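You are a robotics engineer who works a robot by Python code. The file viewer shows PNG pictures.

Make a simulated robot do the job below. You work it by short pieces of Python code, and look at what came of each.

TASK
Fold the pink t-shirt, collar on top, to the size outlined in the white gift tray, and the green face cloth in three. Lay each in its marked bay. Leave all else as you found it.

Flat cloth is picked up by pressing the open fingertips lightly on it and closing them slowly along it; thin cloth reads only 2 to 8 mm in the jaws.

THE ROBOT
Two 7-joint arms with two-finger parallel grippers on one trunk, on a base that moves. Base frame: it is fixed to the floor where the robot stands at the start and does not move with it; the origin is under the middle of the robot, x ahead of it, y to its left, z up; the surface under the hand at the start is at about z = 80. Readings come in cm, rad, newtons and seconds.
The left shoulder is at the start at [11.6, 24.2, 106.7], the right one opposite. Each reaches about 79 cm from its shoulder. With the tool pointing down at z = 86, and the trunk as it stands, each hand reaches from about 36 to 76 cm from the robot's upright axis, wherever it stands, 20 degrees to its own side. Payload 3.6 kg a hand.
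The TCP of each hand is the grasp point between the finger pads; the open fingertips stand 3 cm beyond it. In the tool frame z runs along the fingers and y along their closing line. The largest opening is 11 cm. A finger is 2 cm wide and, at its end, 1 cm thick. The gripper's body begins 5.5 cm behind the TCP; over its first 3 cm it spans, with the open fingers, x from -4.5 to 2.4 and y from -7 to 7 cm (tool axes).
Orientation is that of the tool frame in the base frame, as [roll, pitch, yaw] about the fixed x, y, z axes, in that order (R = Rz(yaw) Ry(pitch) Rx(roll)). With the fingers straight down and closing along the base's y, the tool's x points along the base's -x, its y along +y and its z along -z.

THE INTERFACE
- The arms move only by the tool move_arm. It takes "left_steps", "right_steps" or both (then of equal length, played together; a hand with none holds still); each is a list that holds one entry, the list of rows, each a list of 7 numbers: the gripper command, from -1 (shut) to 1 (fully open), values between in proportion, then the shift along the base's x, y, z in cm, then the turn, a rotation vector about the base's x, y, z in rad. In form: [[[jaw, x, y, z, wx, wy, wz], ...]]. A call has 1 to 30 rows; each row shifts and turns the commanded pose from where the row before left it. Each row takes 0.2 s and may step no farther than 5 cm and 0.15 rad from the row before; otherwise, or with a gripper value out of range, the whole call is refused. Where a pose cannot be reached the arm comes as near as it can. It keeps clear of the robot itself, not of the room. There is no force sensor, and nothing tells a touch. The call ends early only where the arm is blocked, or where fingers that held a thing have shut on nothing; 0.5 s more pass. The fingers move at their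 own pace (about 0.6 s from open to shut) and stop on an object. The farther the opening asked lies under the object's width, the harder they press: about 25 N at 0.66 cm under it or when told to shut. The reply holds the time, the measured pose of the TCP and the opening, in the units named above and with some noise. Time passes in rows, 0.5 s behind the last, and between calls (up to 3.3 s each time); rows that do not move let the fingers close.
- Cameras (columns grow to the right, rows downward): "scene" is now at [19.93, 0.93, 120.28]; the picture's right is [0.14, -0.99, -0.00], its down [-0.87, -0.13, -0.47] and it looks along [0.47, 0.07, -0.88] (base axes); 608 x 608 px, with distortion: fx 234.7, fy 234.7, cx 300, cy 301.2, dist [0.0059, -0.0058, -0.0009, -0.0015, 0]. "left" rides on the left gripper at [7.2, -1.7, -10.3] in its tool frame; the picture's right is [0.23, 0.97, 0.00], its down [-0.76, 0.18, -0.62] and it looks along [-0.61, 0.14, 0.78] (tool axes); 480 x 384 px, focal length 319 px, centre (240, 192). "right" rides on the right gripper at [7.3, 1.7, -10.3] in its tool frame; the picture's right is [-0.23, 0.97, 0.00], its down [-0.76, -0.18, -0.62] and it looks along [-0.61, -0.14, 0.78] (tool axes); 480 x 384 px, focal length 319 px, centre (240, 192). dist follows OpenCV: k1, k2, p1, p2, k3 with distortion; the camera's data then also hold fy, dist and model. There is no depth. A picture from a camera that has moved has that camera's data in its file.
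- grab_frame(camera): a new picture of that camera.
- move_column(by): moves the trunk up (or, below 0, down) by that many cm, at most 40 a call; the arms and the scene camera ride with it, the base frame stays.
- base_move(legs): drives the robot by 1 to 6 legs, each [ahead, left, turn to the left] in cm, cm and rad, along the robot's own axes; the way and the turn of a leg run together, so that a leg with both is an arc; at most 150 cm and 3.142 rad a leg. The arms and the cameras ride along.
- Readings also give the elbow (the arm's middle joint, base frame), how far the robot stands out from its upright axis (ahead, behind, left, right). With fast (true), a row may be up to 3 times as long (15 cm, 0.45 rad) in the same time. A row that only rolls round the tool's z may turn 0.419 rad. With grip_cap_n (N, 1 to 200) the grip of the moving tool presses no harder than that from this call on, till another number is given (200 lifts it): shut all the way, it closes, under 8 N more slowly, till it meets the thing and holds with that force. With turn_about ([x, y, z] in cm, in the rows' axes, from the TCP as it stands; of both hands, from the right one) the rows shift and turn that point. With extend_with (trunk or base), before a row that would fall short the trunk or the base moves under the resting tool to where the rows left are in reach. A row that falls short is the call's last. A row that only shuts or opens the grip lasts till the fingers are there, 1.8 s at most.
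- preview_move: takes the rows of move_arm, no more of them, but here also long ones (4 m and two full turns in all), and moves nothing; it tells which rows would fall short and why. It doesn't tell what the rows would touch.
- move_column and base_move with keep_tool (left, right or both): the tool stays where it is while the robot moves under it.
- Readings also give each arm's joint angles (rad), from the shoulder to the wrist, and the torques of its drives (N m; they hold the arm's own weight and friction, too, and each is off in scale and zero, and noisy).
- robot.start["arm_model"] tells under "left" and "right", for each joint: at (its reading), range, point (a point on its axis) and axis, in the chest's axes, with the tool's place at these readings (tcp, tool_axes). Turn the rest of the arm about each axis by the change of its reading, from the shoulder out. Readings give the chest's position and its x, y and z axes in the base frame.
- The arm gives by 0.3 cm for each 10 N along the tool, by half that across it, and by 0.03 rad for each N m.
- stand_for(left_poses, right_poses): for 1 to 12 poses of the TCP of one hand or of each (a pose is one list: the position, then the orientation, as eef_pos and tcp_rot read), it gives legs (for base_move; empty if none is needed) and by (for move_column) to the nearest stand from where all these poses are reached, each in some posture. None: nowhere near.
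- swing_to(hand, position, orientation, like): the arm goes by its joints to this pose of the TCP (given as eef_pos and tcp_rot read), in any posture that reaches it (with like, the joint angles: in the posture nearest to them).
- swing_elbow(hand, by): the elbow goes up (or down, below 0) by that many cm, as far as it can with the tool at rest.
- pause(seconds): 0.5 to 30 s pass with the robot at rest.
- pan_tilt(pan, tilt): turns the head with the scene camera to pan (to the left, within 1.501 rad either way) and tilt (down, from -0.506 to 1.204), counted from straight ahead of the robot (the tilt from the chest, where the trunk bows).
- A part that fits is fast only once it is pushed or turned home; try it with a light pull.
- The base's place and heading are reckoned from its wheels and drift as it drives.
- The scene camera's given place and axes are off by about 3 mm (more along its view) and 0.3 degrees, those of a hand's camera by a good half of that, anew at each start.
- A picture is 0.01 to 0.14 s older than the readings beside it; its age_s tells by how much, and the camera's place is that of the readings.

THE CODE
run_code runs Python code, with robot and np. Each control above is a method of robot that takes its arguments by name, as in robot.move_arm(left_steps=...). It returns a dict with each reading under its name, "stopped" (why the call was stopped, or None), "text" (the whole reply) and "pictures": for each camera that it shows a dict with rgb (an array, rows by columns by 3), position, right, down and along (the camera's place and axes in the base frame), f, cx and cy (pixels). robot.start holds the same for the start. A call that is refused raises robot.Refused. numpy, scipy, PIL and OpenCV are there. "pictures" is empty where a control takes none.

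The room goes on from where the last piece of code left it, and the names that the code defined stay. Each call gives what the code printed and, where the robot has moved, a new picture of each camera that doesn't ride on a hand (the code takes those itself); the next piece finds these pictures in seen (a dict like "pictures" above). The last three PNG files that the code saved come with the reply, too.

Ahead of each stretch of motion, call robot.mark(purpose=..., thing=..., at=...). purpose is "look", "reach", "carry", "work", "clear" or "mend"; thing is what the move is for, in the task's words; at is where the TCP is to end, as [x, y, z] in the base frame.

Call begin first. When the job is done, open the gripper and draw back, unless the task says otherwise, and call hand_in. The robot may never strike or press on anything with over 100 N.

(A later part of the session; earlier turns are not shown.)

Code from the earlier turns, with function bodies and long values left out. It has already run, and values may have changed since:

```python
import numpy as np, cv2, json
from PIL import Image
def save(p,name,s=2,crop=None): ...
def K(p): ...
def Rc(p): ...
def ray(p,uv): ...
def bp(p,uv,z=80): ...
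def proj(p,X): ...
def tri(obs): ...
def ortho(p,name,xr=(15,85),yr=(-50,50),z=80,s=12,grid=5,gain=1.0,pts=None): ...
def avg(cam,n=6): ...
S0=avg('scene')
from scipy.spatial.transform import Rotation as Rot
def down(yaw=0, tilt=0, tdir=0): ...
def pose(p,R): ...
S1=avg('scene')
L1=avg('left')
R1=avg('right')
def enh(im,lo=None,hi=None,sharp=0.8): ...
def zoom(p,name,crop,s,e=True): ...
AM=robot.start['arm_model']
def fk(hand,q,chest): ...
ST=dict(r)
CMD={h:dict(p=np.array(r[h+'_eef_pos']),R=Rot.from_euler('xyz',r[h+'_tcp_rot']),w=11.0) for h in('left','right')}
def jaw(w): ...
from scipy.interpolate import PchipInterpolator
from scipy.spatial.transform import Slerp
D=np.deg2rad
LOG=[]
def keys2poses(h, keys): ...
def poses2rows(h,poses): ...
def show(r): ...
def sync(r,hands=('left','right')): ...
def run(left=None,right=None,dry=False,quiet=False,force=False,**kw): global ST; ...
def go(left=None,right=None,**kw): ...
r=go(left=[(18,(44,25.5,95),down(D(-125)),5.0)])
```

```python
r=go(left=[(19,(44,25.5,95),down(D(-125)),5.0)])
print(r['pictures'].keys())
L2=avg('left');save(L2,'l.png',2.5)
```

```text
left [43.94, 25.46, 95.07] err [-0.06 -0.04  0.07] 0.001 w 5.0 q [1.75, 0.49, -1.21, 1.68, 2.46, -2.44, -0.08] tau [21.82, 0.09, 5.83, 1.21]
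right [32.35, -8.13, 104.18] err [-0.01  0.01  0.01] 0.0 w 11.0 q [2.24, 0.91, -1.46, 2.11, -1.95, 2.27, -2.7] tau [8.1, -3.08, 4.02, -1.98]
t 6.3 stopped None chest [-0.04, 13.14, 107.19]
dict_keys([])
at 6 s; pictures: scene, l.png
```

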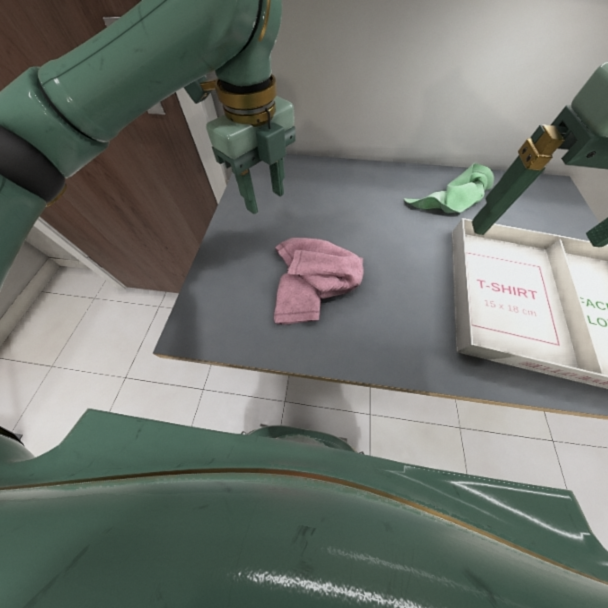

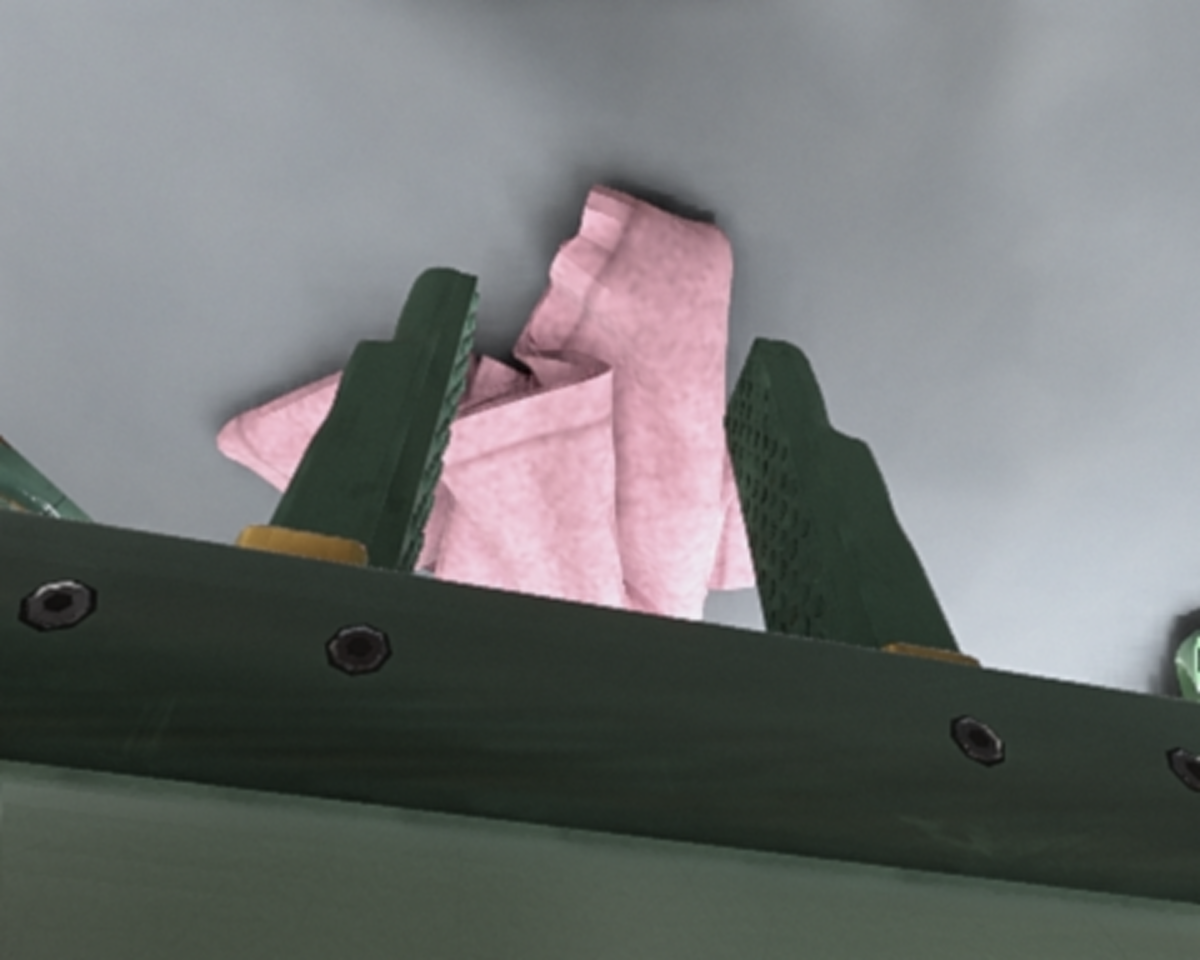

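```python
zoom(L2,'l.png',(160,60,320,250),6)
print('C',tri([(L2,(238,73.7)),(L1,(211,98))]))
print('C2',tri([(L2,(290,92)),(L1,(168,126))]))
print('B',tri([(L2,(244.5,148)),(L1,(143.5,73.5))]))
ortho(L2,'o.png',xr=(30,52),yr=(10,32),s=40,z=80.5,grid=1)
```

```text
C (array([43.47950266, 24.91882911, 80.41722273]), [0.14, 0.14])
C2 (array([46.86585119, 21.81101079, 80.22273025]), [0.0, 0.0])
B (array([41.96118725, 19.80524616, 82.55566853]), [0.17, 0.17])
at 6 s; pictures: l.png, o.png
```

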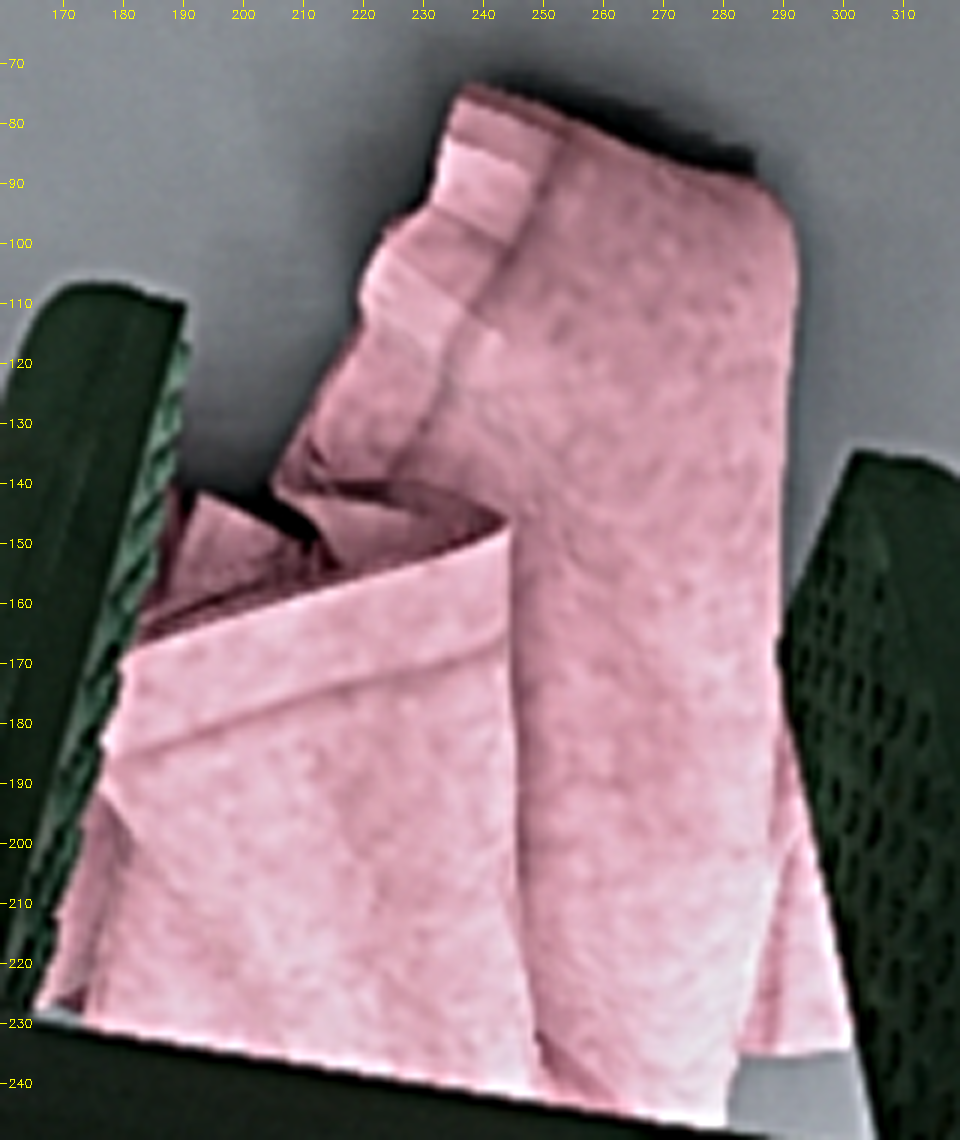

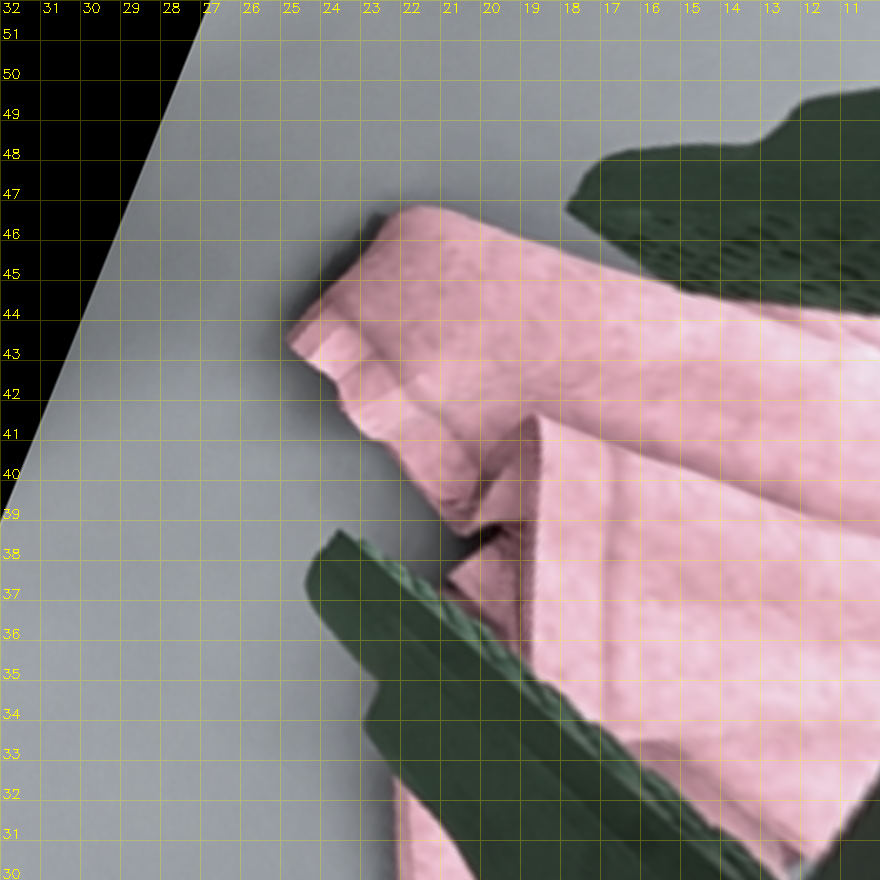

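```python
def Fz(h,r,r0):
    T,pts,ax=fk(h,r[h+'_joint angles'],r)
    J=np.cross(ax,(T[:3,3]+3*T[:3,2]-pts)/100)
    dt=np.array(r[h+'_joint torques'])-np.array(r0[h+'_joint torques'])
    return float(-(J[:,2]@dt)/(J[:,2]@J[:,2]))
C=np.array([43.5,24.9]);uh=np.array([-.714,-.70]);ub=np.array([.70,-.714])
c=C+1.4*uh+2.0*ub;print(c)
robot.mark(purpose='reach',thing='pink t-shirt',at=[c[0],c[1],83.0])
r0=go(left=[(8,(c[0],c[1],85.0),down(D(-135.6)),3.0),(10,(c[0],c[1],84.0),None,None)])
L3=avg('left');save(L3,'l.png',2.5)
```

```text
[43.9004 22.492 ]
left [43.82, 22.45, 84.13] err [-0.08 -0.04  0.13] 0.005 w 3.0 q [1.42, 0.38, -1.11, 1.66, 2.1, -2.39, -0.33] tau [21.6, 0.89, 5.35, 2.54]
right [32.33, -8.13, 104.18] err [-0.03  0.01  0.01] 0.002 w 11.0 q [2.24, 0.91, -1.46, 2.11, -1.95, 2.27, -2.7] tau [7.97, -3.11, 3.97, -1.98]
t 9.4 stopped None chest [-0.05, 13.14, 107.18]
at 9 s; pictures: scene, l.png
```

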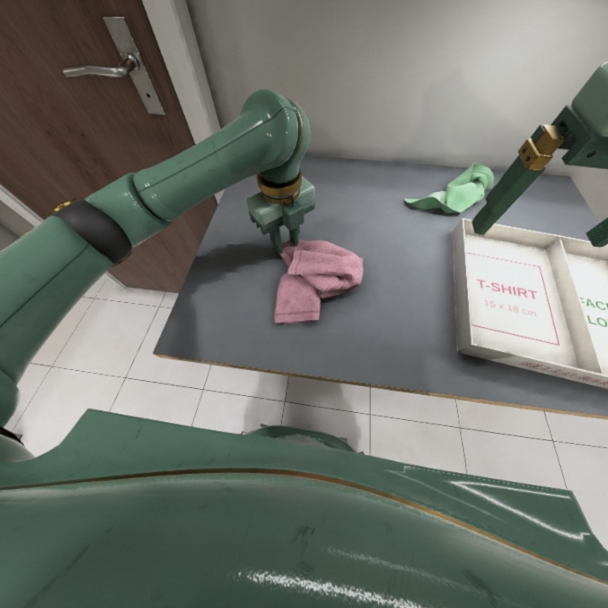

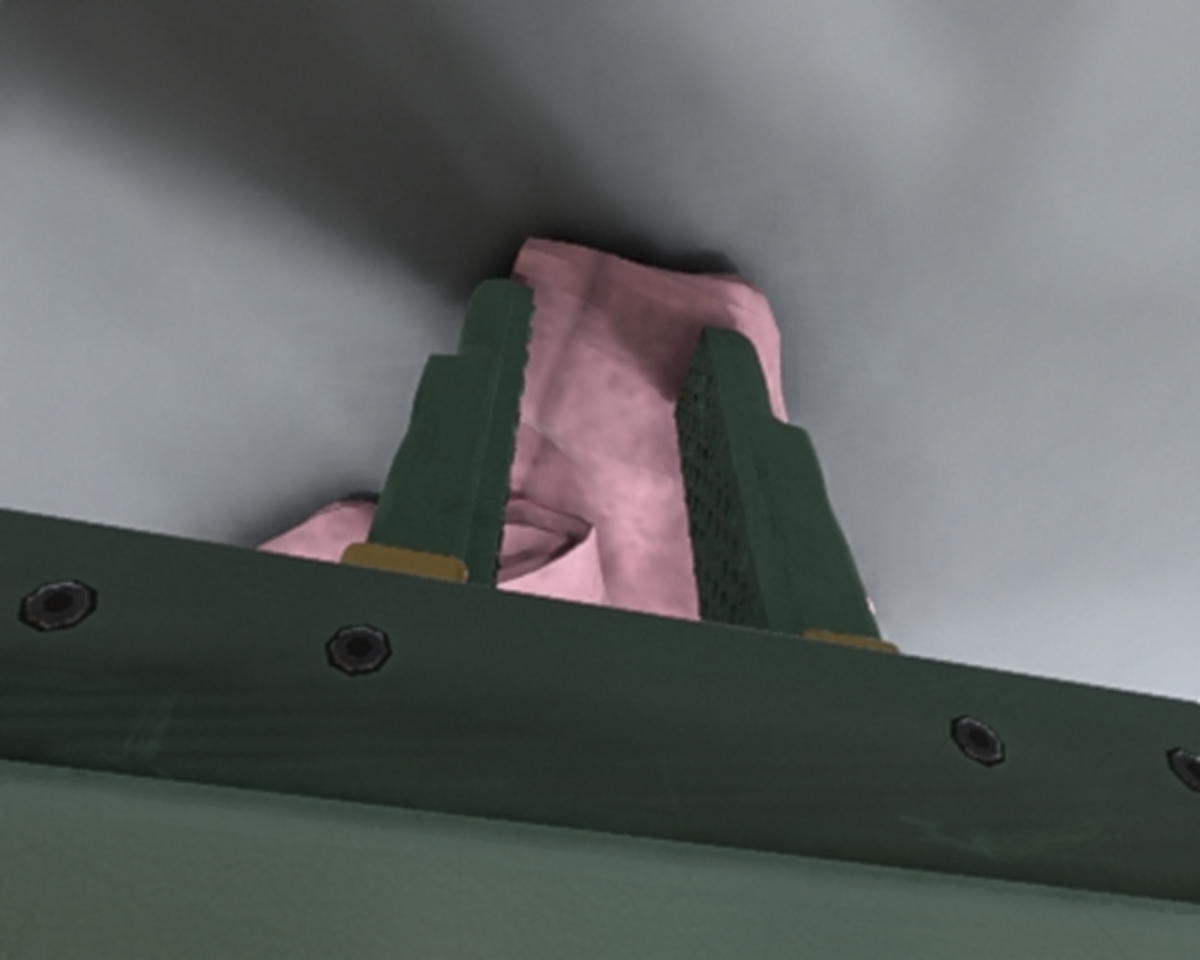

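```python
for z in (83.5,83.2,82.95,82.75,82.55):
    r=go(left=[(1,(c[0],c[1],z),None,None)],quiet=True)
    f=Fz('left',r,r0);print(z,r['left_eef_pos'],round(f,1),r['left_joint torques'])
    if f>4: break
L4=avg('left');save(L4,'l.png',2.5)
```

```text
83.5 [43.79, 22.45, 83.63] -0.7 [21.25, -0.37, 6.13, 2.98, 0.08, -0.13, -0.2]
83.2 [43.85, 22.46, 83.36] 1.0 [20.71, -0.27, 5.47, 2.53, 0.07, -0.17, -0.09]
82.95 [43.8, 22.46, 83.21] 3.8 [19.31, -0.15, 4.92, 2.42, 0.2, -0.01, -0.14]
82.75 [43.81, 22.48, 83.16] 7.3 [17.51, -0.18, 4.41, 1.88, 0.02, -0.06, -0.12]
at 11 s; pictures: scene, l.png
```

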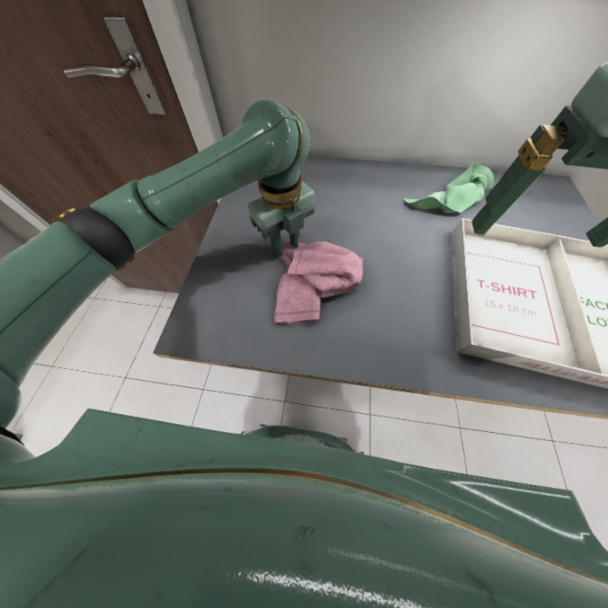

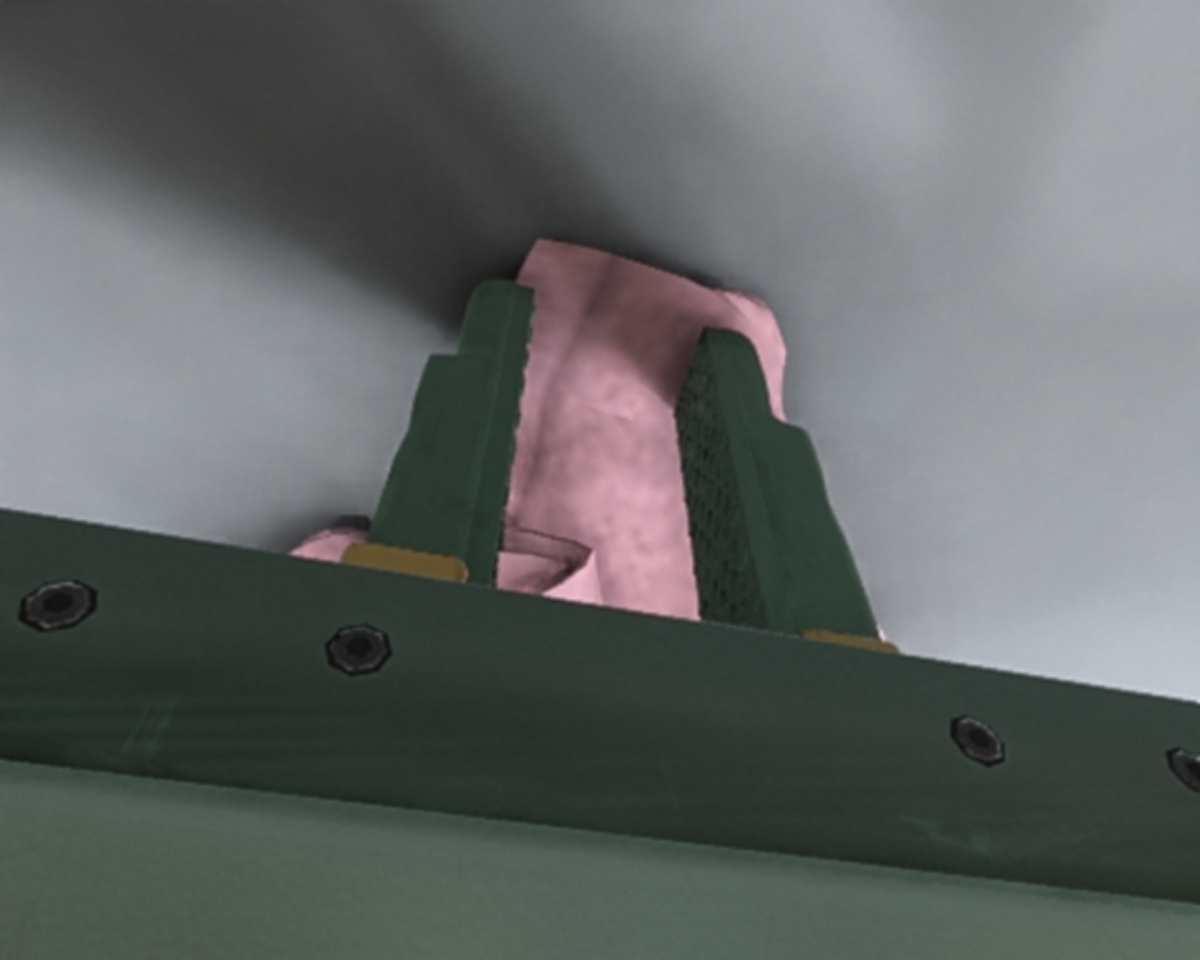

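```python
r=go(left=[(6,None,None,0.0)])
L5=avg('left');save(L5,'l0.png',2)
robot.mark(purpose='work',thing='pink t-shirt',at=[44,24,90])
if r['left_grip_width']>0.1:
    r=go(left=[(5,(44,24,90),None,None)])
    L6=avg('left');save(L6,'l.png',2)
```

```text
left [43.8, 22.48, 83.16] err [-0.1  -0.01  0.41] 0.004 w 0.32 q [1.39, 0.38, -1.11, 1.66, 2.06, -2.38, -0.35] tau [18.09, 0.03, 4.14, 2.18]
right [32.26, -8.14, 104.2] err [-0.1   0.    0.03] 0.002 w 11.0 q [2.24, 0.91, -1.46, 2.11, -1.95, 2.27, -2.7] tau [7.95, -3.04, 4.04, -1.96]
t 13.9 stopped None chest [-0.14, 13.14, 107.21]
left [43.88, 23.98, 90.09] err [-0.12 -0.02  0.09] 0.004 w 0.32 q [1.59, 0.44, -1.16, 1.69, 2.31, -2.44, -0.26] tau [22.04, 0.04, 5.76, 1.76]
right [32.34, -8.17, 104.19] err [-0.02 -0.03  0.02] 0.0 w 11.0 q [2.24, 0.91, -1.46, 2.11, -1.95, 2.27, -2.7] tau [8.04, -2.7, 3.99, -1.9]
t 15.5 stopped None chest [-0.09, 13.13, 107.25]
at 15 s; pictures: scene, l0.png, l.png
```

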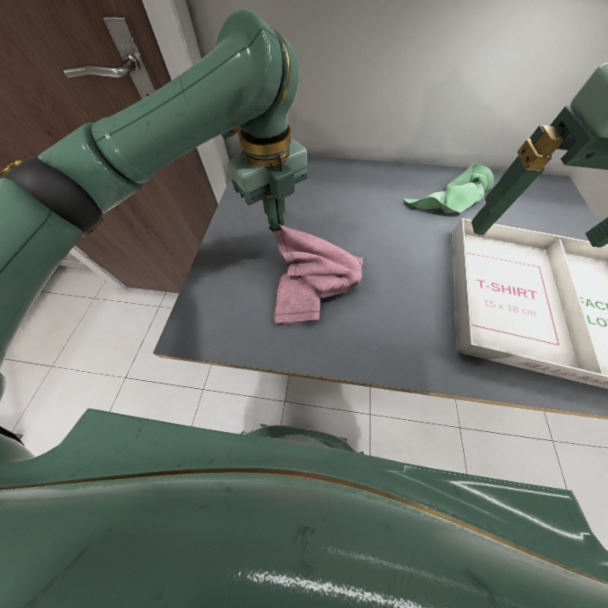

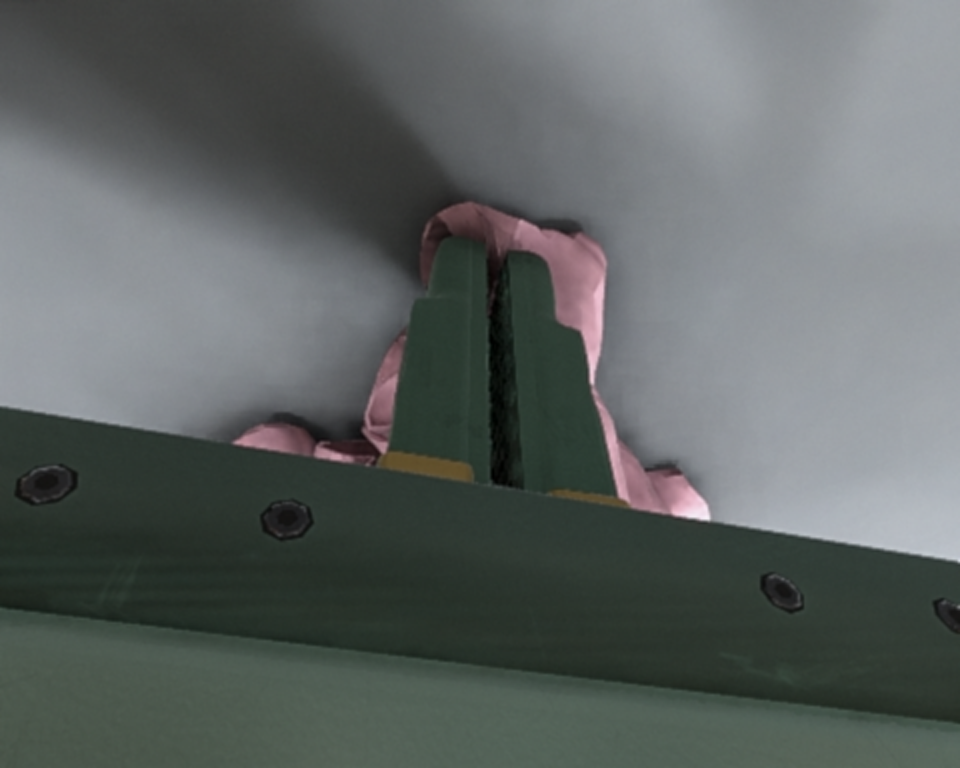

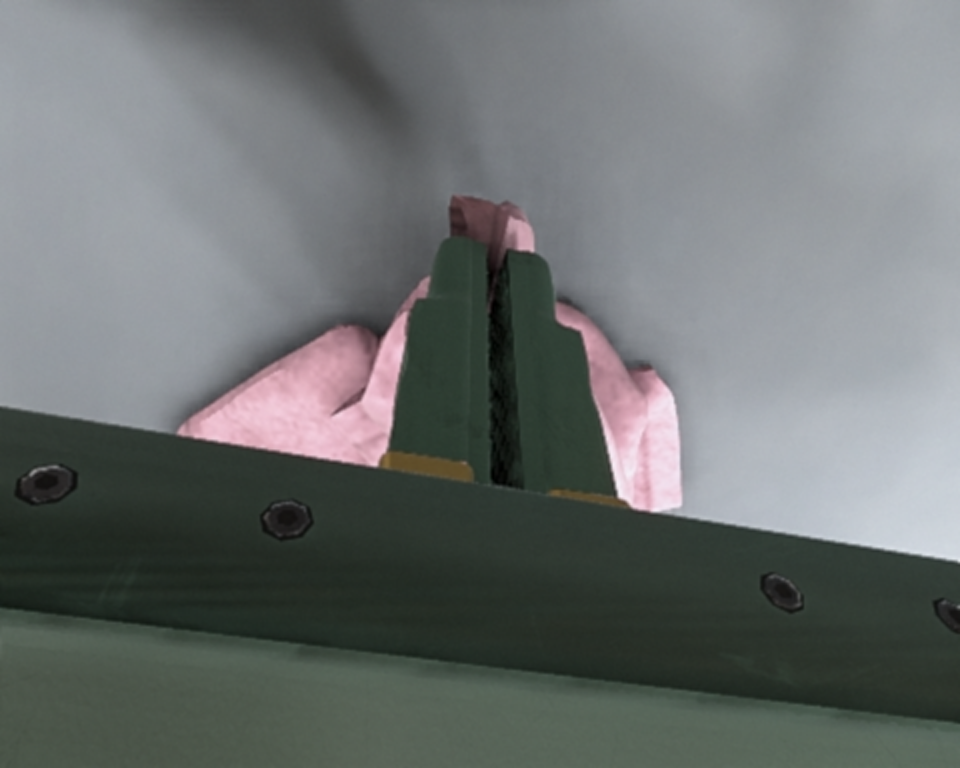

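```python
robot.mark(purpose='work',thing='pink t-shirt',at=[46,21,123])
k=[(16,(46,21,123),down(D(-90)),None)]
go(left=k,dry=True)
r=go(left=k)
S2=avg('scene');save(S2,'s.png',2)
```

```text
left max step 3.1 0.062 n 16
PREVIEW left hand would fall short: row 10, 11, 12, 13, 14, 15 (row 10: joint 5 at its end (1 is at the shoulder); short by 1.1 cm and 0.017 rad; another posture of the arm reaches the last pose; with extend_with the robot looks for a place from which the rows are in reach)
PREVIEW left hand would fall short: row 10, 11, 12, 13, 14, 15 (row 10: joint 5 at its end (1 is at the shoulder); short by 1.1 cm and 0.017 rad; another posture of the arm reaches the last pose; with extend_with the robot looks for a place from which the rows are in reach)
Traceback (most recent call last):
  File "code13", line 5, in <module>
    r=go(left=k)
  File "code7", line 61, in go
    return run(keys2poses('left',left) if left else None,keys2poses('right',right) if right else None,**kw)
  File "code7", line 50, in run
    if not force: raise Exception('not in reach')
                  ^^^^^^^^^^^^^^^^^^^^^^^^^^^^^^^
Exception: not in reach
at 15 s; pictures: scene
```

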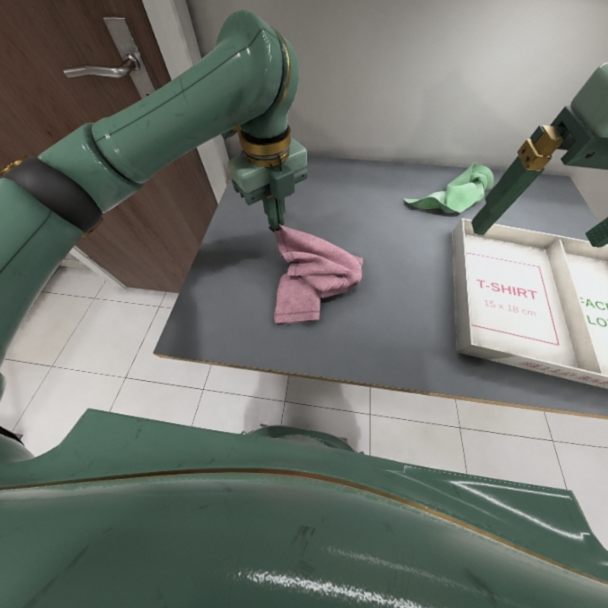

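```python
def pv(left=None,right=None):
    ps={h:keys2poses(h,v) for h,v in(('left',left),('right',right)) if v}
    n=max(len(v) for v in ps.values());ps={h:v+[v[-1]]*(n-len(v)) for h,v in ps.items()}
    idx=np.unique(np.linspace(0,n-1,min(n,30)).round().astype(int))
    return robot.preview_move(**{h+'_steps':[poses2rows(h,[v[i] for i in idx])] for h,v in ps.items()})['text'][:230]
for tl,td in[(15,-90),(25,-90),(35,-90),(20,-45),(30,-45),(30,0)]:
    print(tl,td,pv(left=[(16,(46,21,123),down(D(-90),D(tl),D(td)),None)]))
```

```text
15 -90 left hand would fall short: row 11, 12, 13, 14, 15 (row 11: joint 5 at its end (1 is at the shoulder); short by 2.3 cm and 0.052 rad; another posture of the arm reaches the last pose; with extend_with the robot looks for a place f
25 -90 left hand would fall short: row 12, 13, 14 (row 12: joint 5 at its end (1 is at the shoulder); short by 2.6 cm and 0.052 rad; another posture of the arm reaches the last pose; with extend_with the robot looks for a place from whic
35 -90 every row is in reach
20 -45 every row is in reach
30 -45 every row is in reach
30 0 every row is in reach
at 15 s; pictures: scene
```

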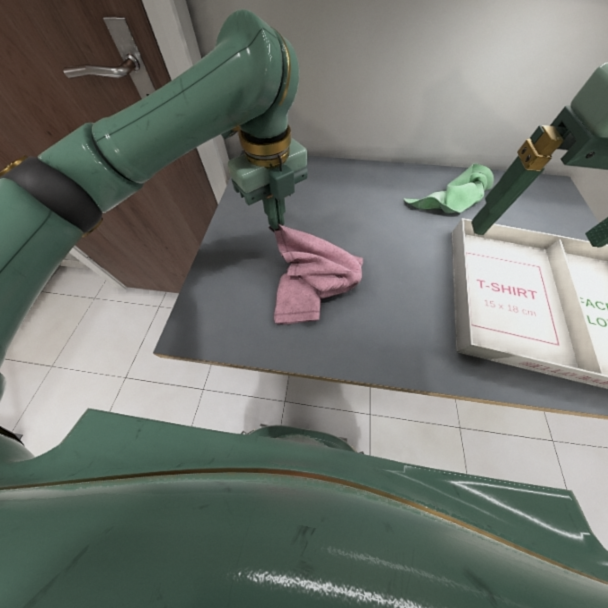

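```python
robot.mark(purpose='work',thing='pink t-shirt',at=[47,20,123])
r=go(left=[(16,(47,20,123),down(D(-90),D(28),D(-20)),None)])
S2=avg('scene');save(S2,'s.png',2)
L7=avg('left');save(L7,'l.png',1.5)
R2=avg('right');save(R2,'r.png',1.5)
```

```text
left [46.89, 20.0, 123.13] err [-0.11  0.    0.13] 0.002 w 0.32 q [2.34, 0.29, -1.17, 1.29, 2.44, -2.33, 0.35] tau [19.46, 1.52, 5.07, -0.09]
right [32.33, -8.15, 104.19] err [-0.03 -0.01  0.02] 0.002 w 11.0 q [2.24, 0.91, -1.46, 2.11, -1.95, 2.27, -2.7] tau [7.92, -2.47, 4.07, -1.9]
t 19.0 stopped None chest [-0.1, 13.15, 107.27]
at 22 s; pictures: scene, s.png, l.png, r.png
```

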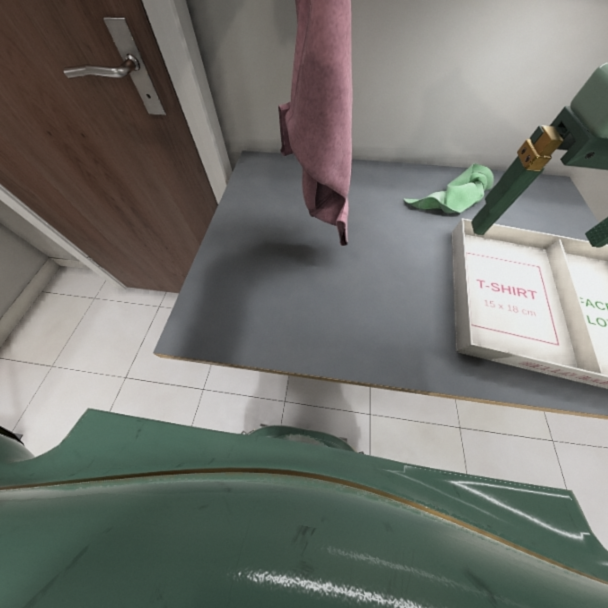

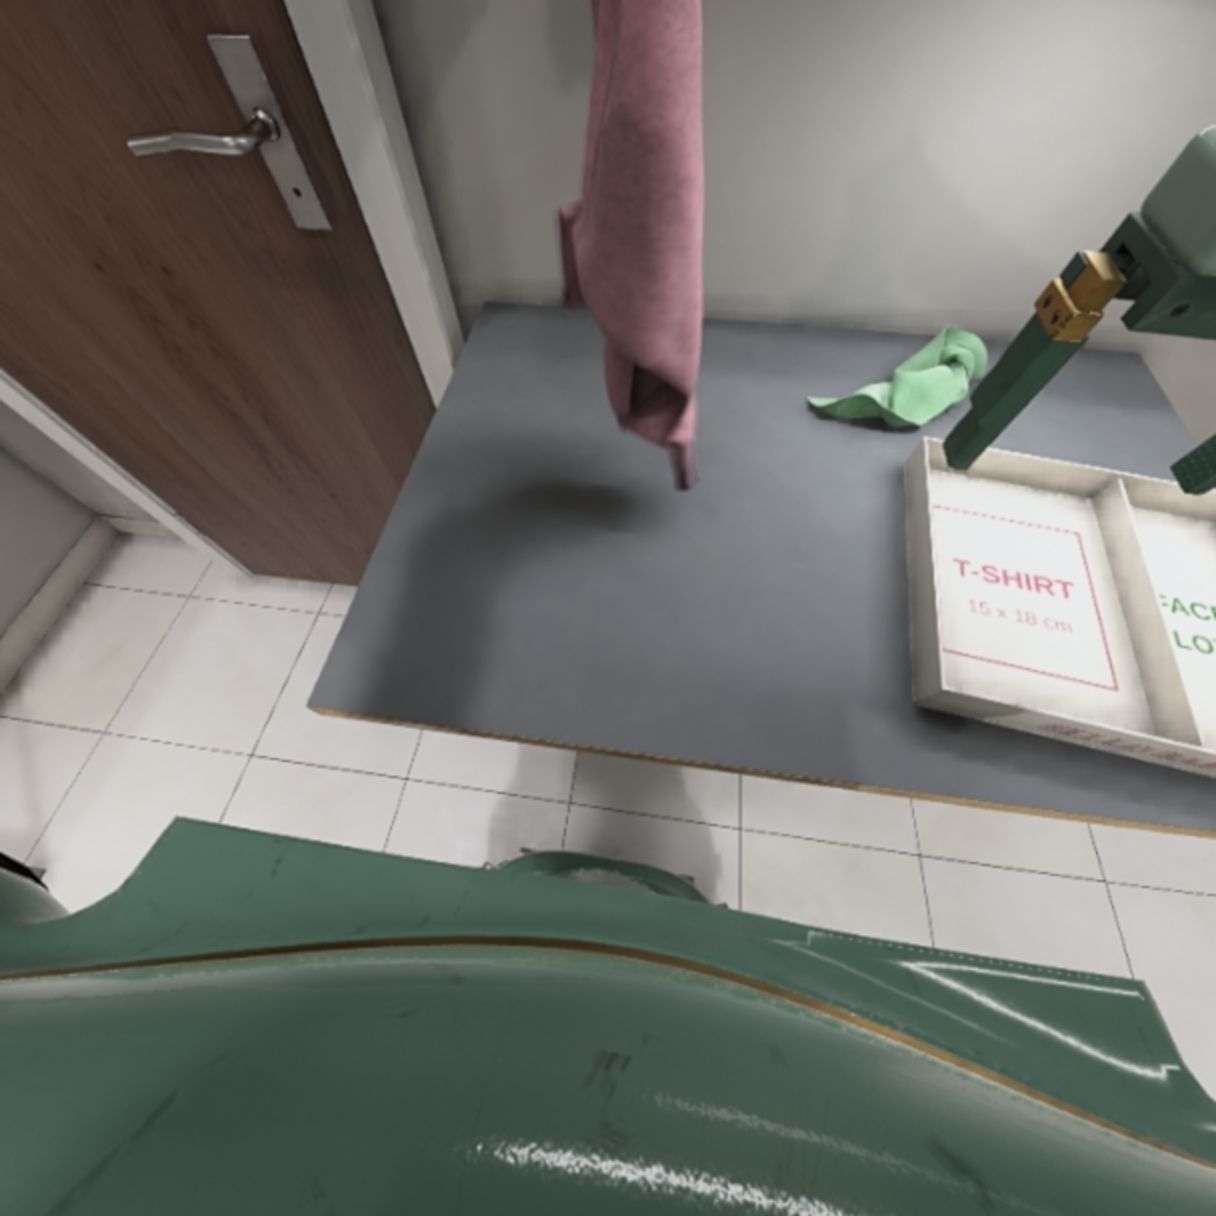

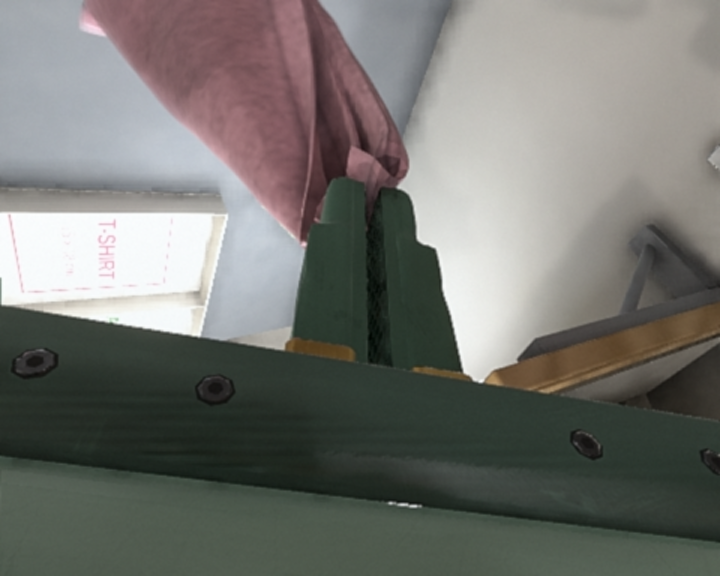

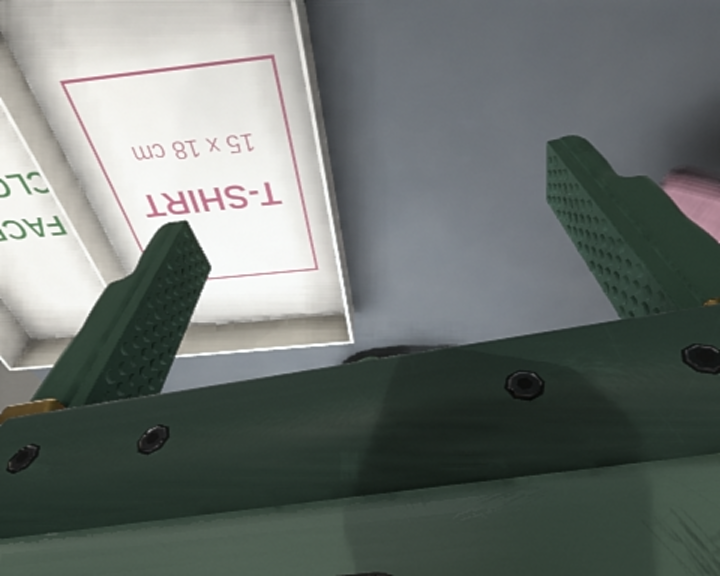

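```python
k=[(18,(46,-4,107),down(D(-100),D(85),D(80)),6.0)]
print(pv(right=k))
robot.mark(purpose='reach',thing='pink t-shirt',at=[46,-4,107])
r=go(right=k)
S3=avg('scene');R3=avg('right');L8=avg('left')
Image.fromarray(cv2.resize(R3['rgb'][::-1,::-1].copy()[::-1,::-1],None,fx=2.5,fy=2.5,interpolation=cv2.INTER_CUBIC)).save('r.png')
zoom(S3,'s.png',(240,0,400,260),4)
```

```text
every row is in reach
left [46.95, 19.98, 123.15] err [-0.05 -0.02  0.15] 0.003 w 0.32 q [2.34, 0.29, -1.16, 1.28, 2.44, -2.33, 0.34] tau [20.42, 1.08, 5.11, -0.36]
right [45.93, -3.95, 107.08] err [-0.07  0.05  0.08] 0.004 w 6.0 q [1.36, 1.02, -0.86, 1.78, -0.88, 1.0, -1.31] tau [9.47, 4.63, 4.92, 1.08]
t 27.1 stopped None chest [-0.1, 13.13, 107.27]
at 27 s; pictures: scene, r.png, s.png
```

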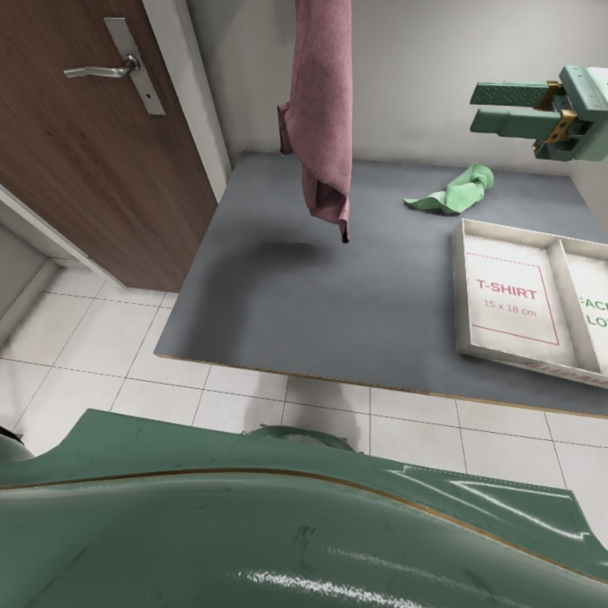

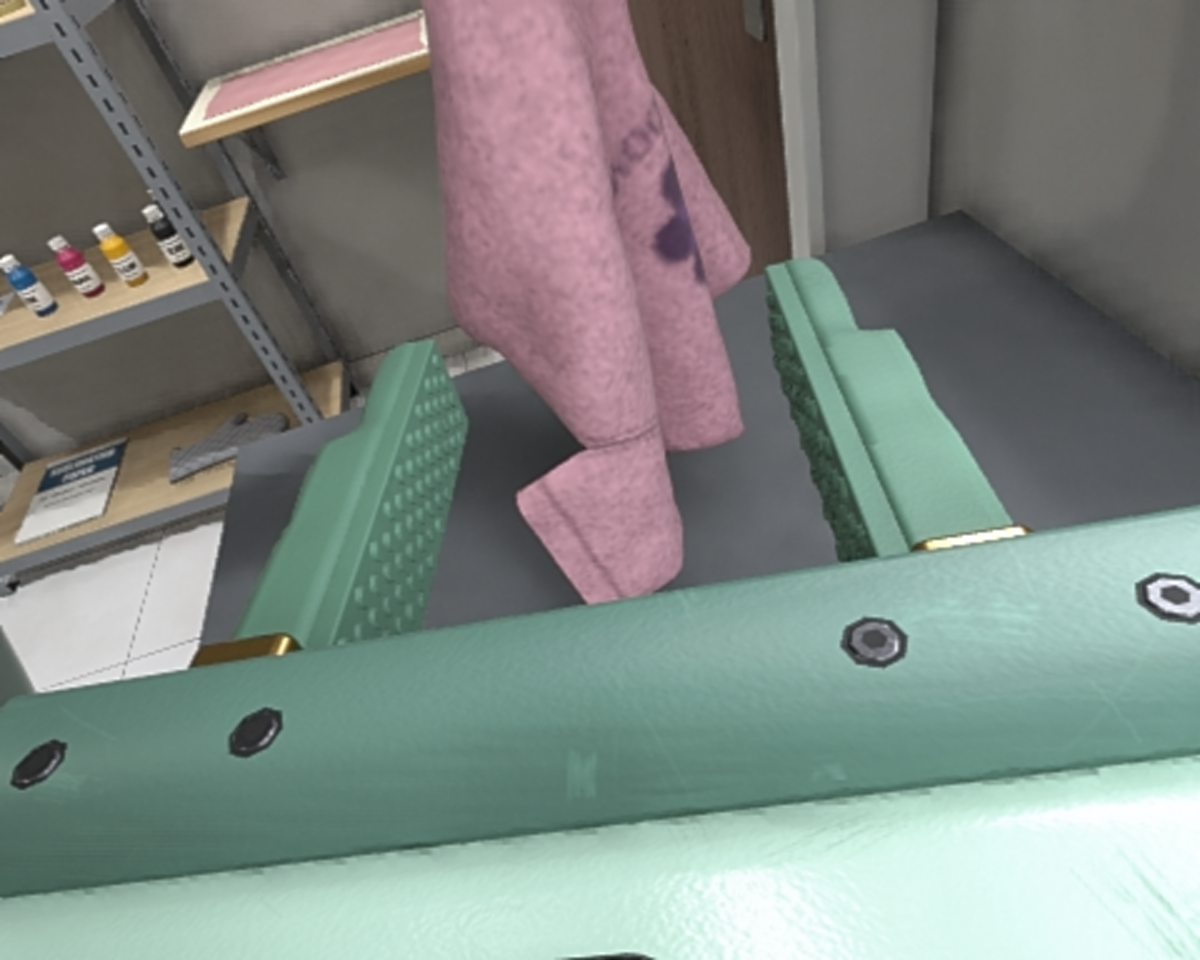

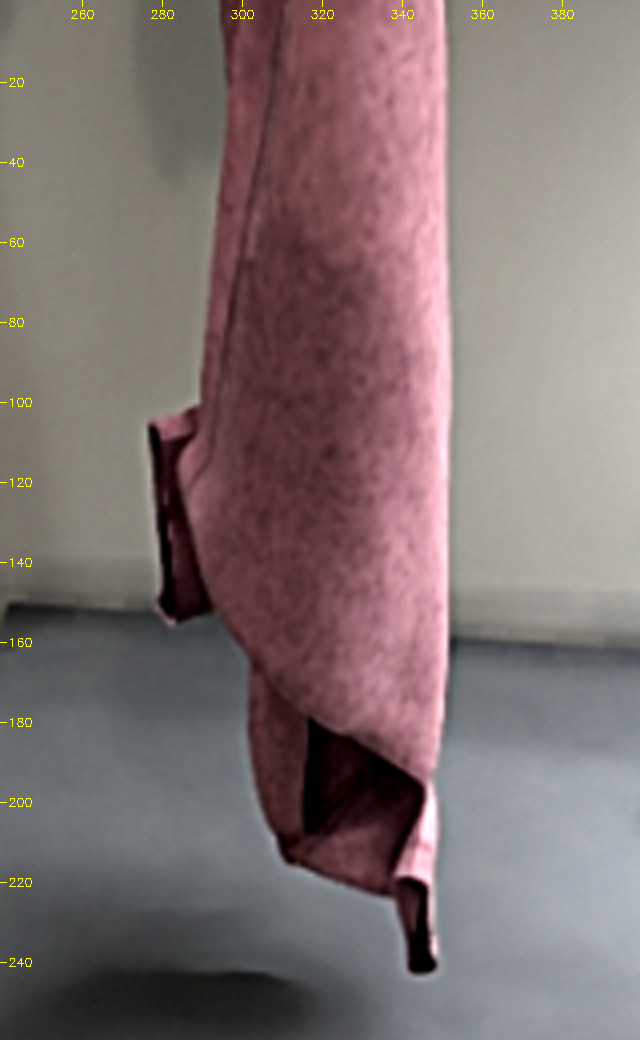

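```python
zoom(L8,'l.png',(20,0,320,200),4)
zoom(R3,'r.png',(150,0,320,260),4)
for z in (100,101,102,103,104): 
    X=bp(S3,(285,116),z);print(X.round(1),proj(L8,X).round(),proj(R3,X).round())
print('tip',CMD['left']['p']+CMD['left']['R'].apply([0,0,3]))
print('sleeve low',tri([(S3,(340,219)),(R3,(207,198))]))
```

```text
[ 55.7  23.3 100. ] [234. -66.] [288.  55.]
[ 53.4  22.8 101. ] [212. -61.] [269.  53.]
[ 51.2  22.4 102. ] [188. -55.] [250.  52.]
[ 48.9  21.9 103. ] [162. -49.] [229.  50.]
[ 46.7  21.5 104. ] [132. -43.] [207.  49.]
tip [ 48.32347689  19.51829381 120.35115722]
sleeve low (array([41.73563423, 12.00802636, 92.09585795]), [0.2, 0.2])
at 27 s; pictures: l.png, r.png
```

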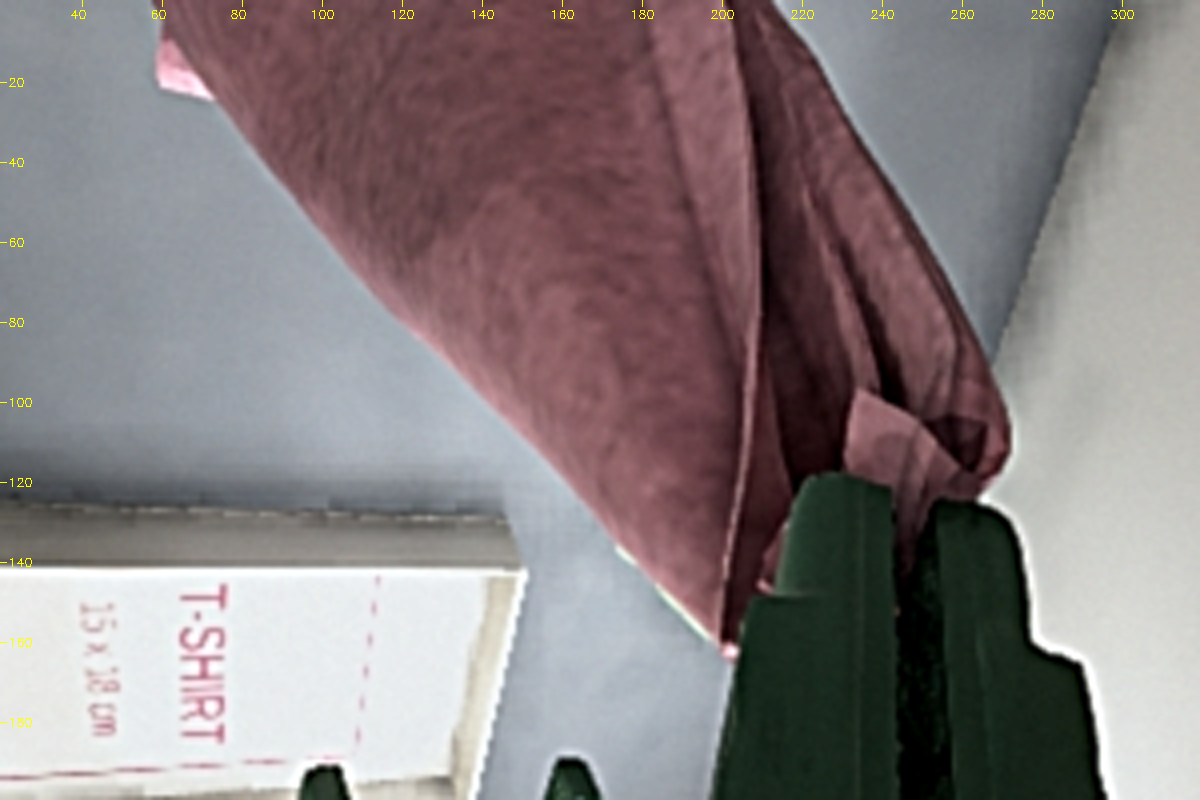

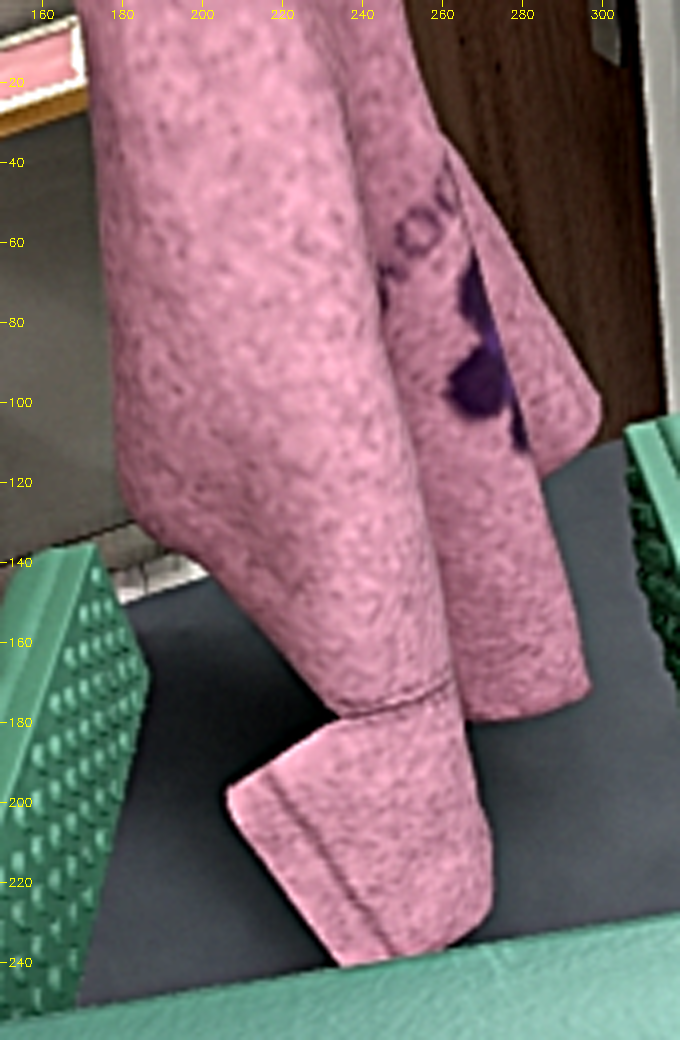

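```python
kl=[(22,(48,20,123),down(D(60),D(28),D(-20)),None)]
kr=[(12,(40,3,106.5),down(D(-125),D(85),D(55)),6.0)]
print(pv(kl,kr))
robot.mark(purpose='reach',thing='pink t-shirt',at=[40,3,106.5])
r=go(left=kl,right=kr)
```

```text
every row is in reach
left [48.03, 19.99, 123.12] err [ 0.03 -0.01  0.12] 0.005 w 0.28 q [2.65, 0.31, -1.72, 1.23, 2.57, -1.83, 2.57] tau [19.48, 1.34, 4.97, -1.84]
right [39.88, 3.06, 106.52] err [-0.12  0.06  0.02] 0.007 w 6.0 q [1.51, 1.13, -1.13, 2.4, -2.45, 0.46, 0.64] tau [7.16, 2.96, 4.41, 0.06]
t 32.0 stopped None chest [-0.03, 13.12, 107.13]
at 32 s; pictures: scene
```

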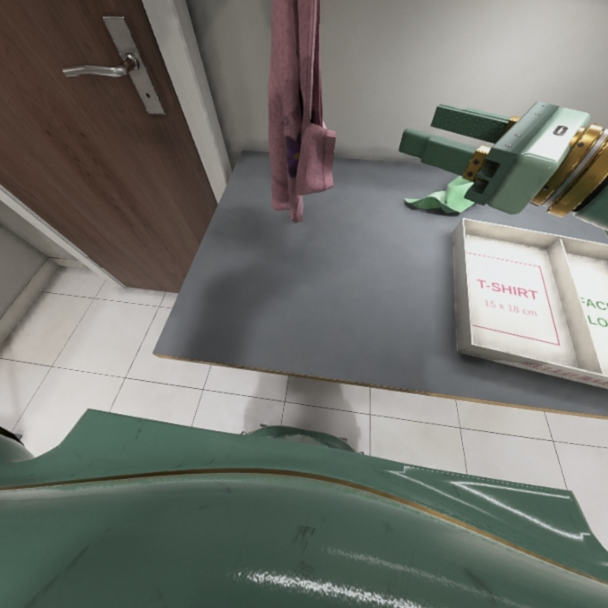

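```python
S4=avg('scene');R4=avg('right');L9=avg('left')
save(R4,'r.png',2.5)
zoom(S4,'s.png',(240,0,460,260),4)
save(L9,'l.png',1.5)
```

```text
at 36 s; pictures: r.png, s.png, l.png
```

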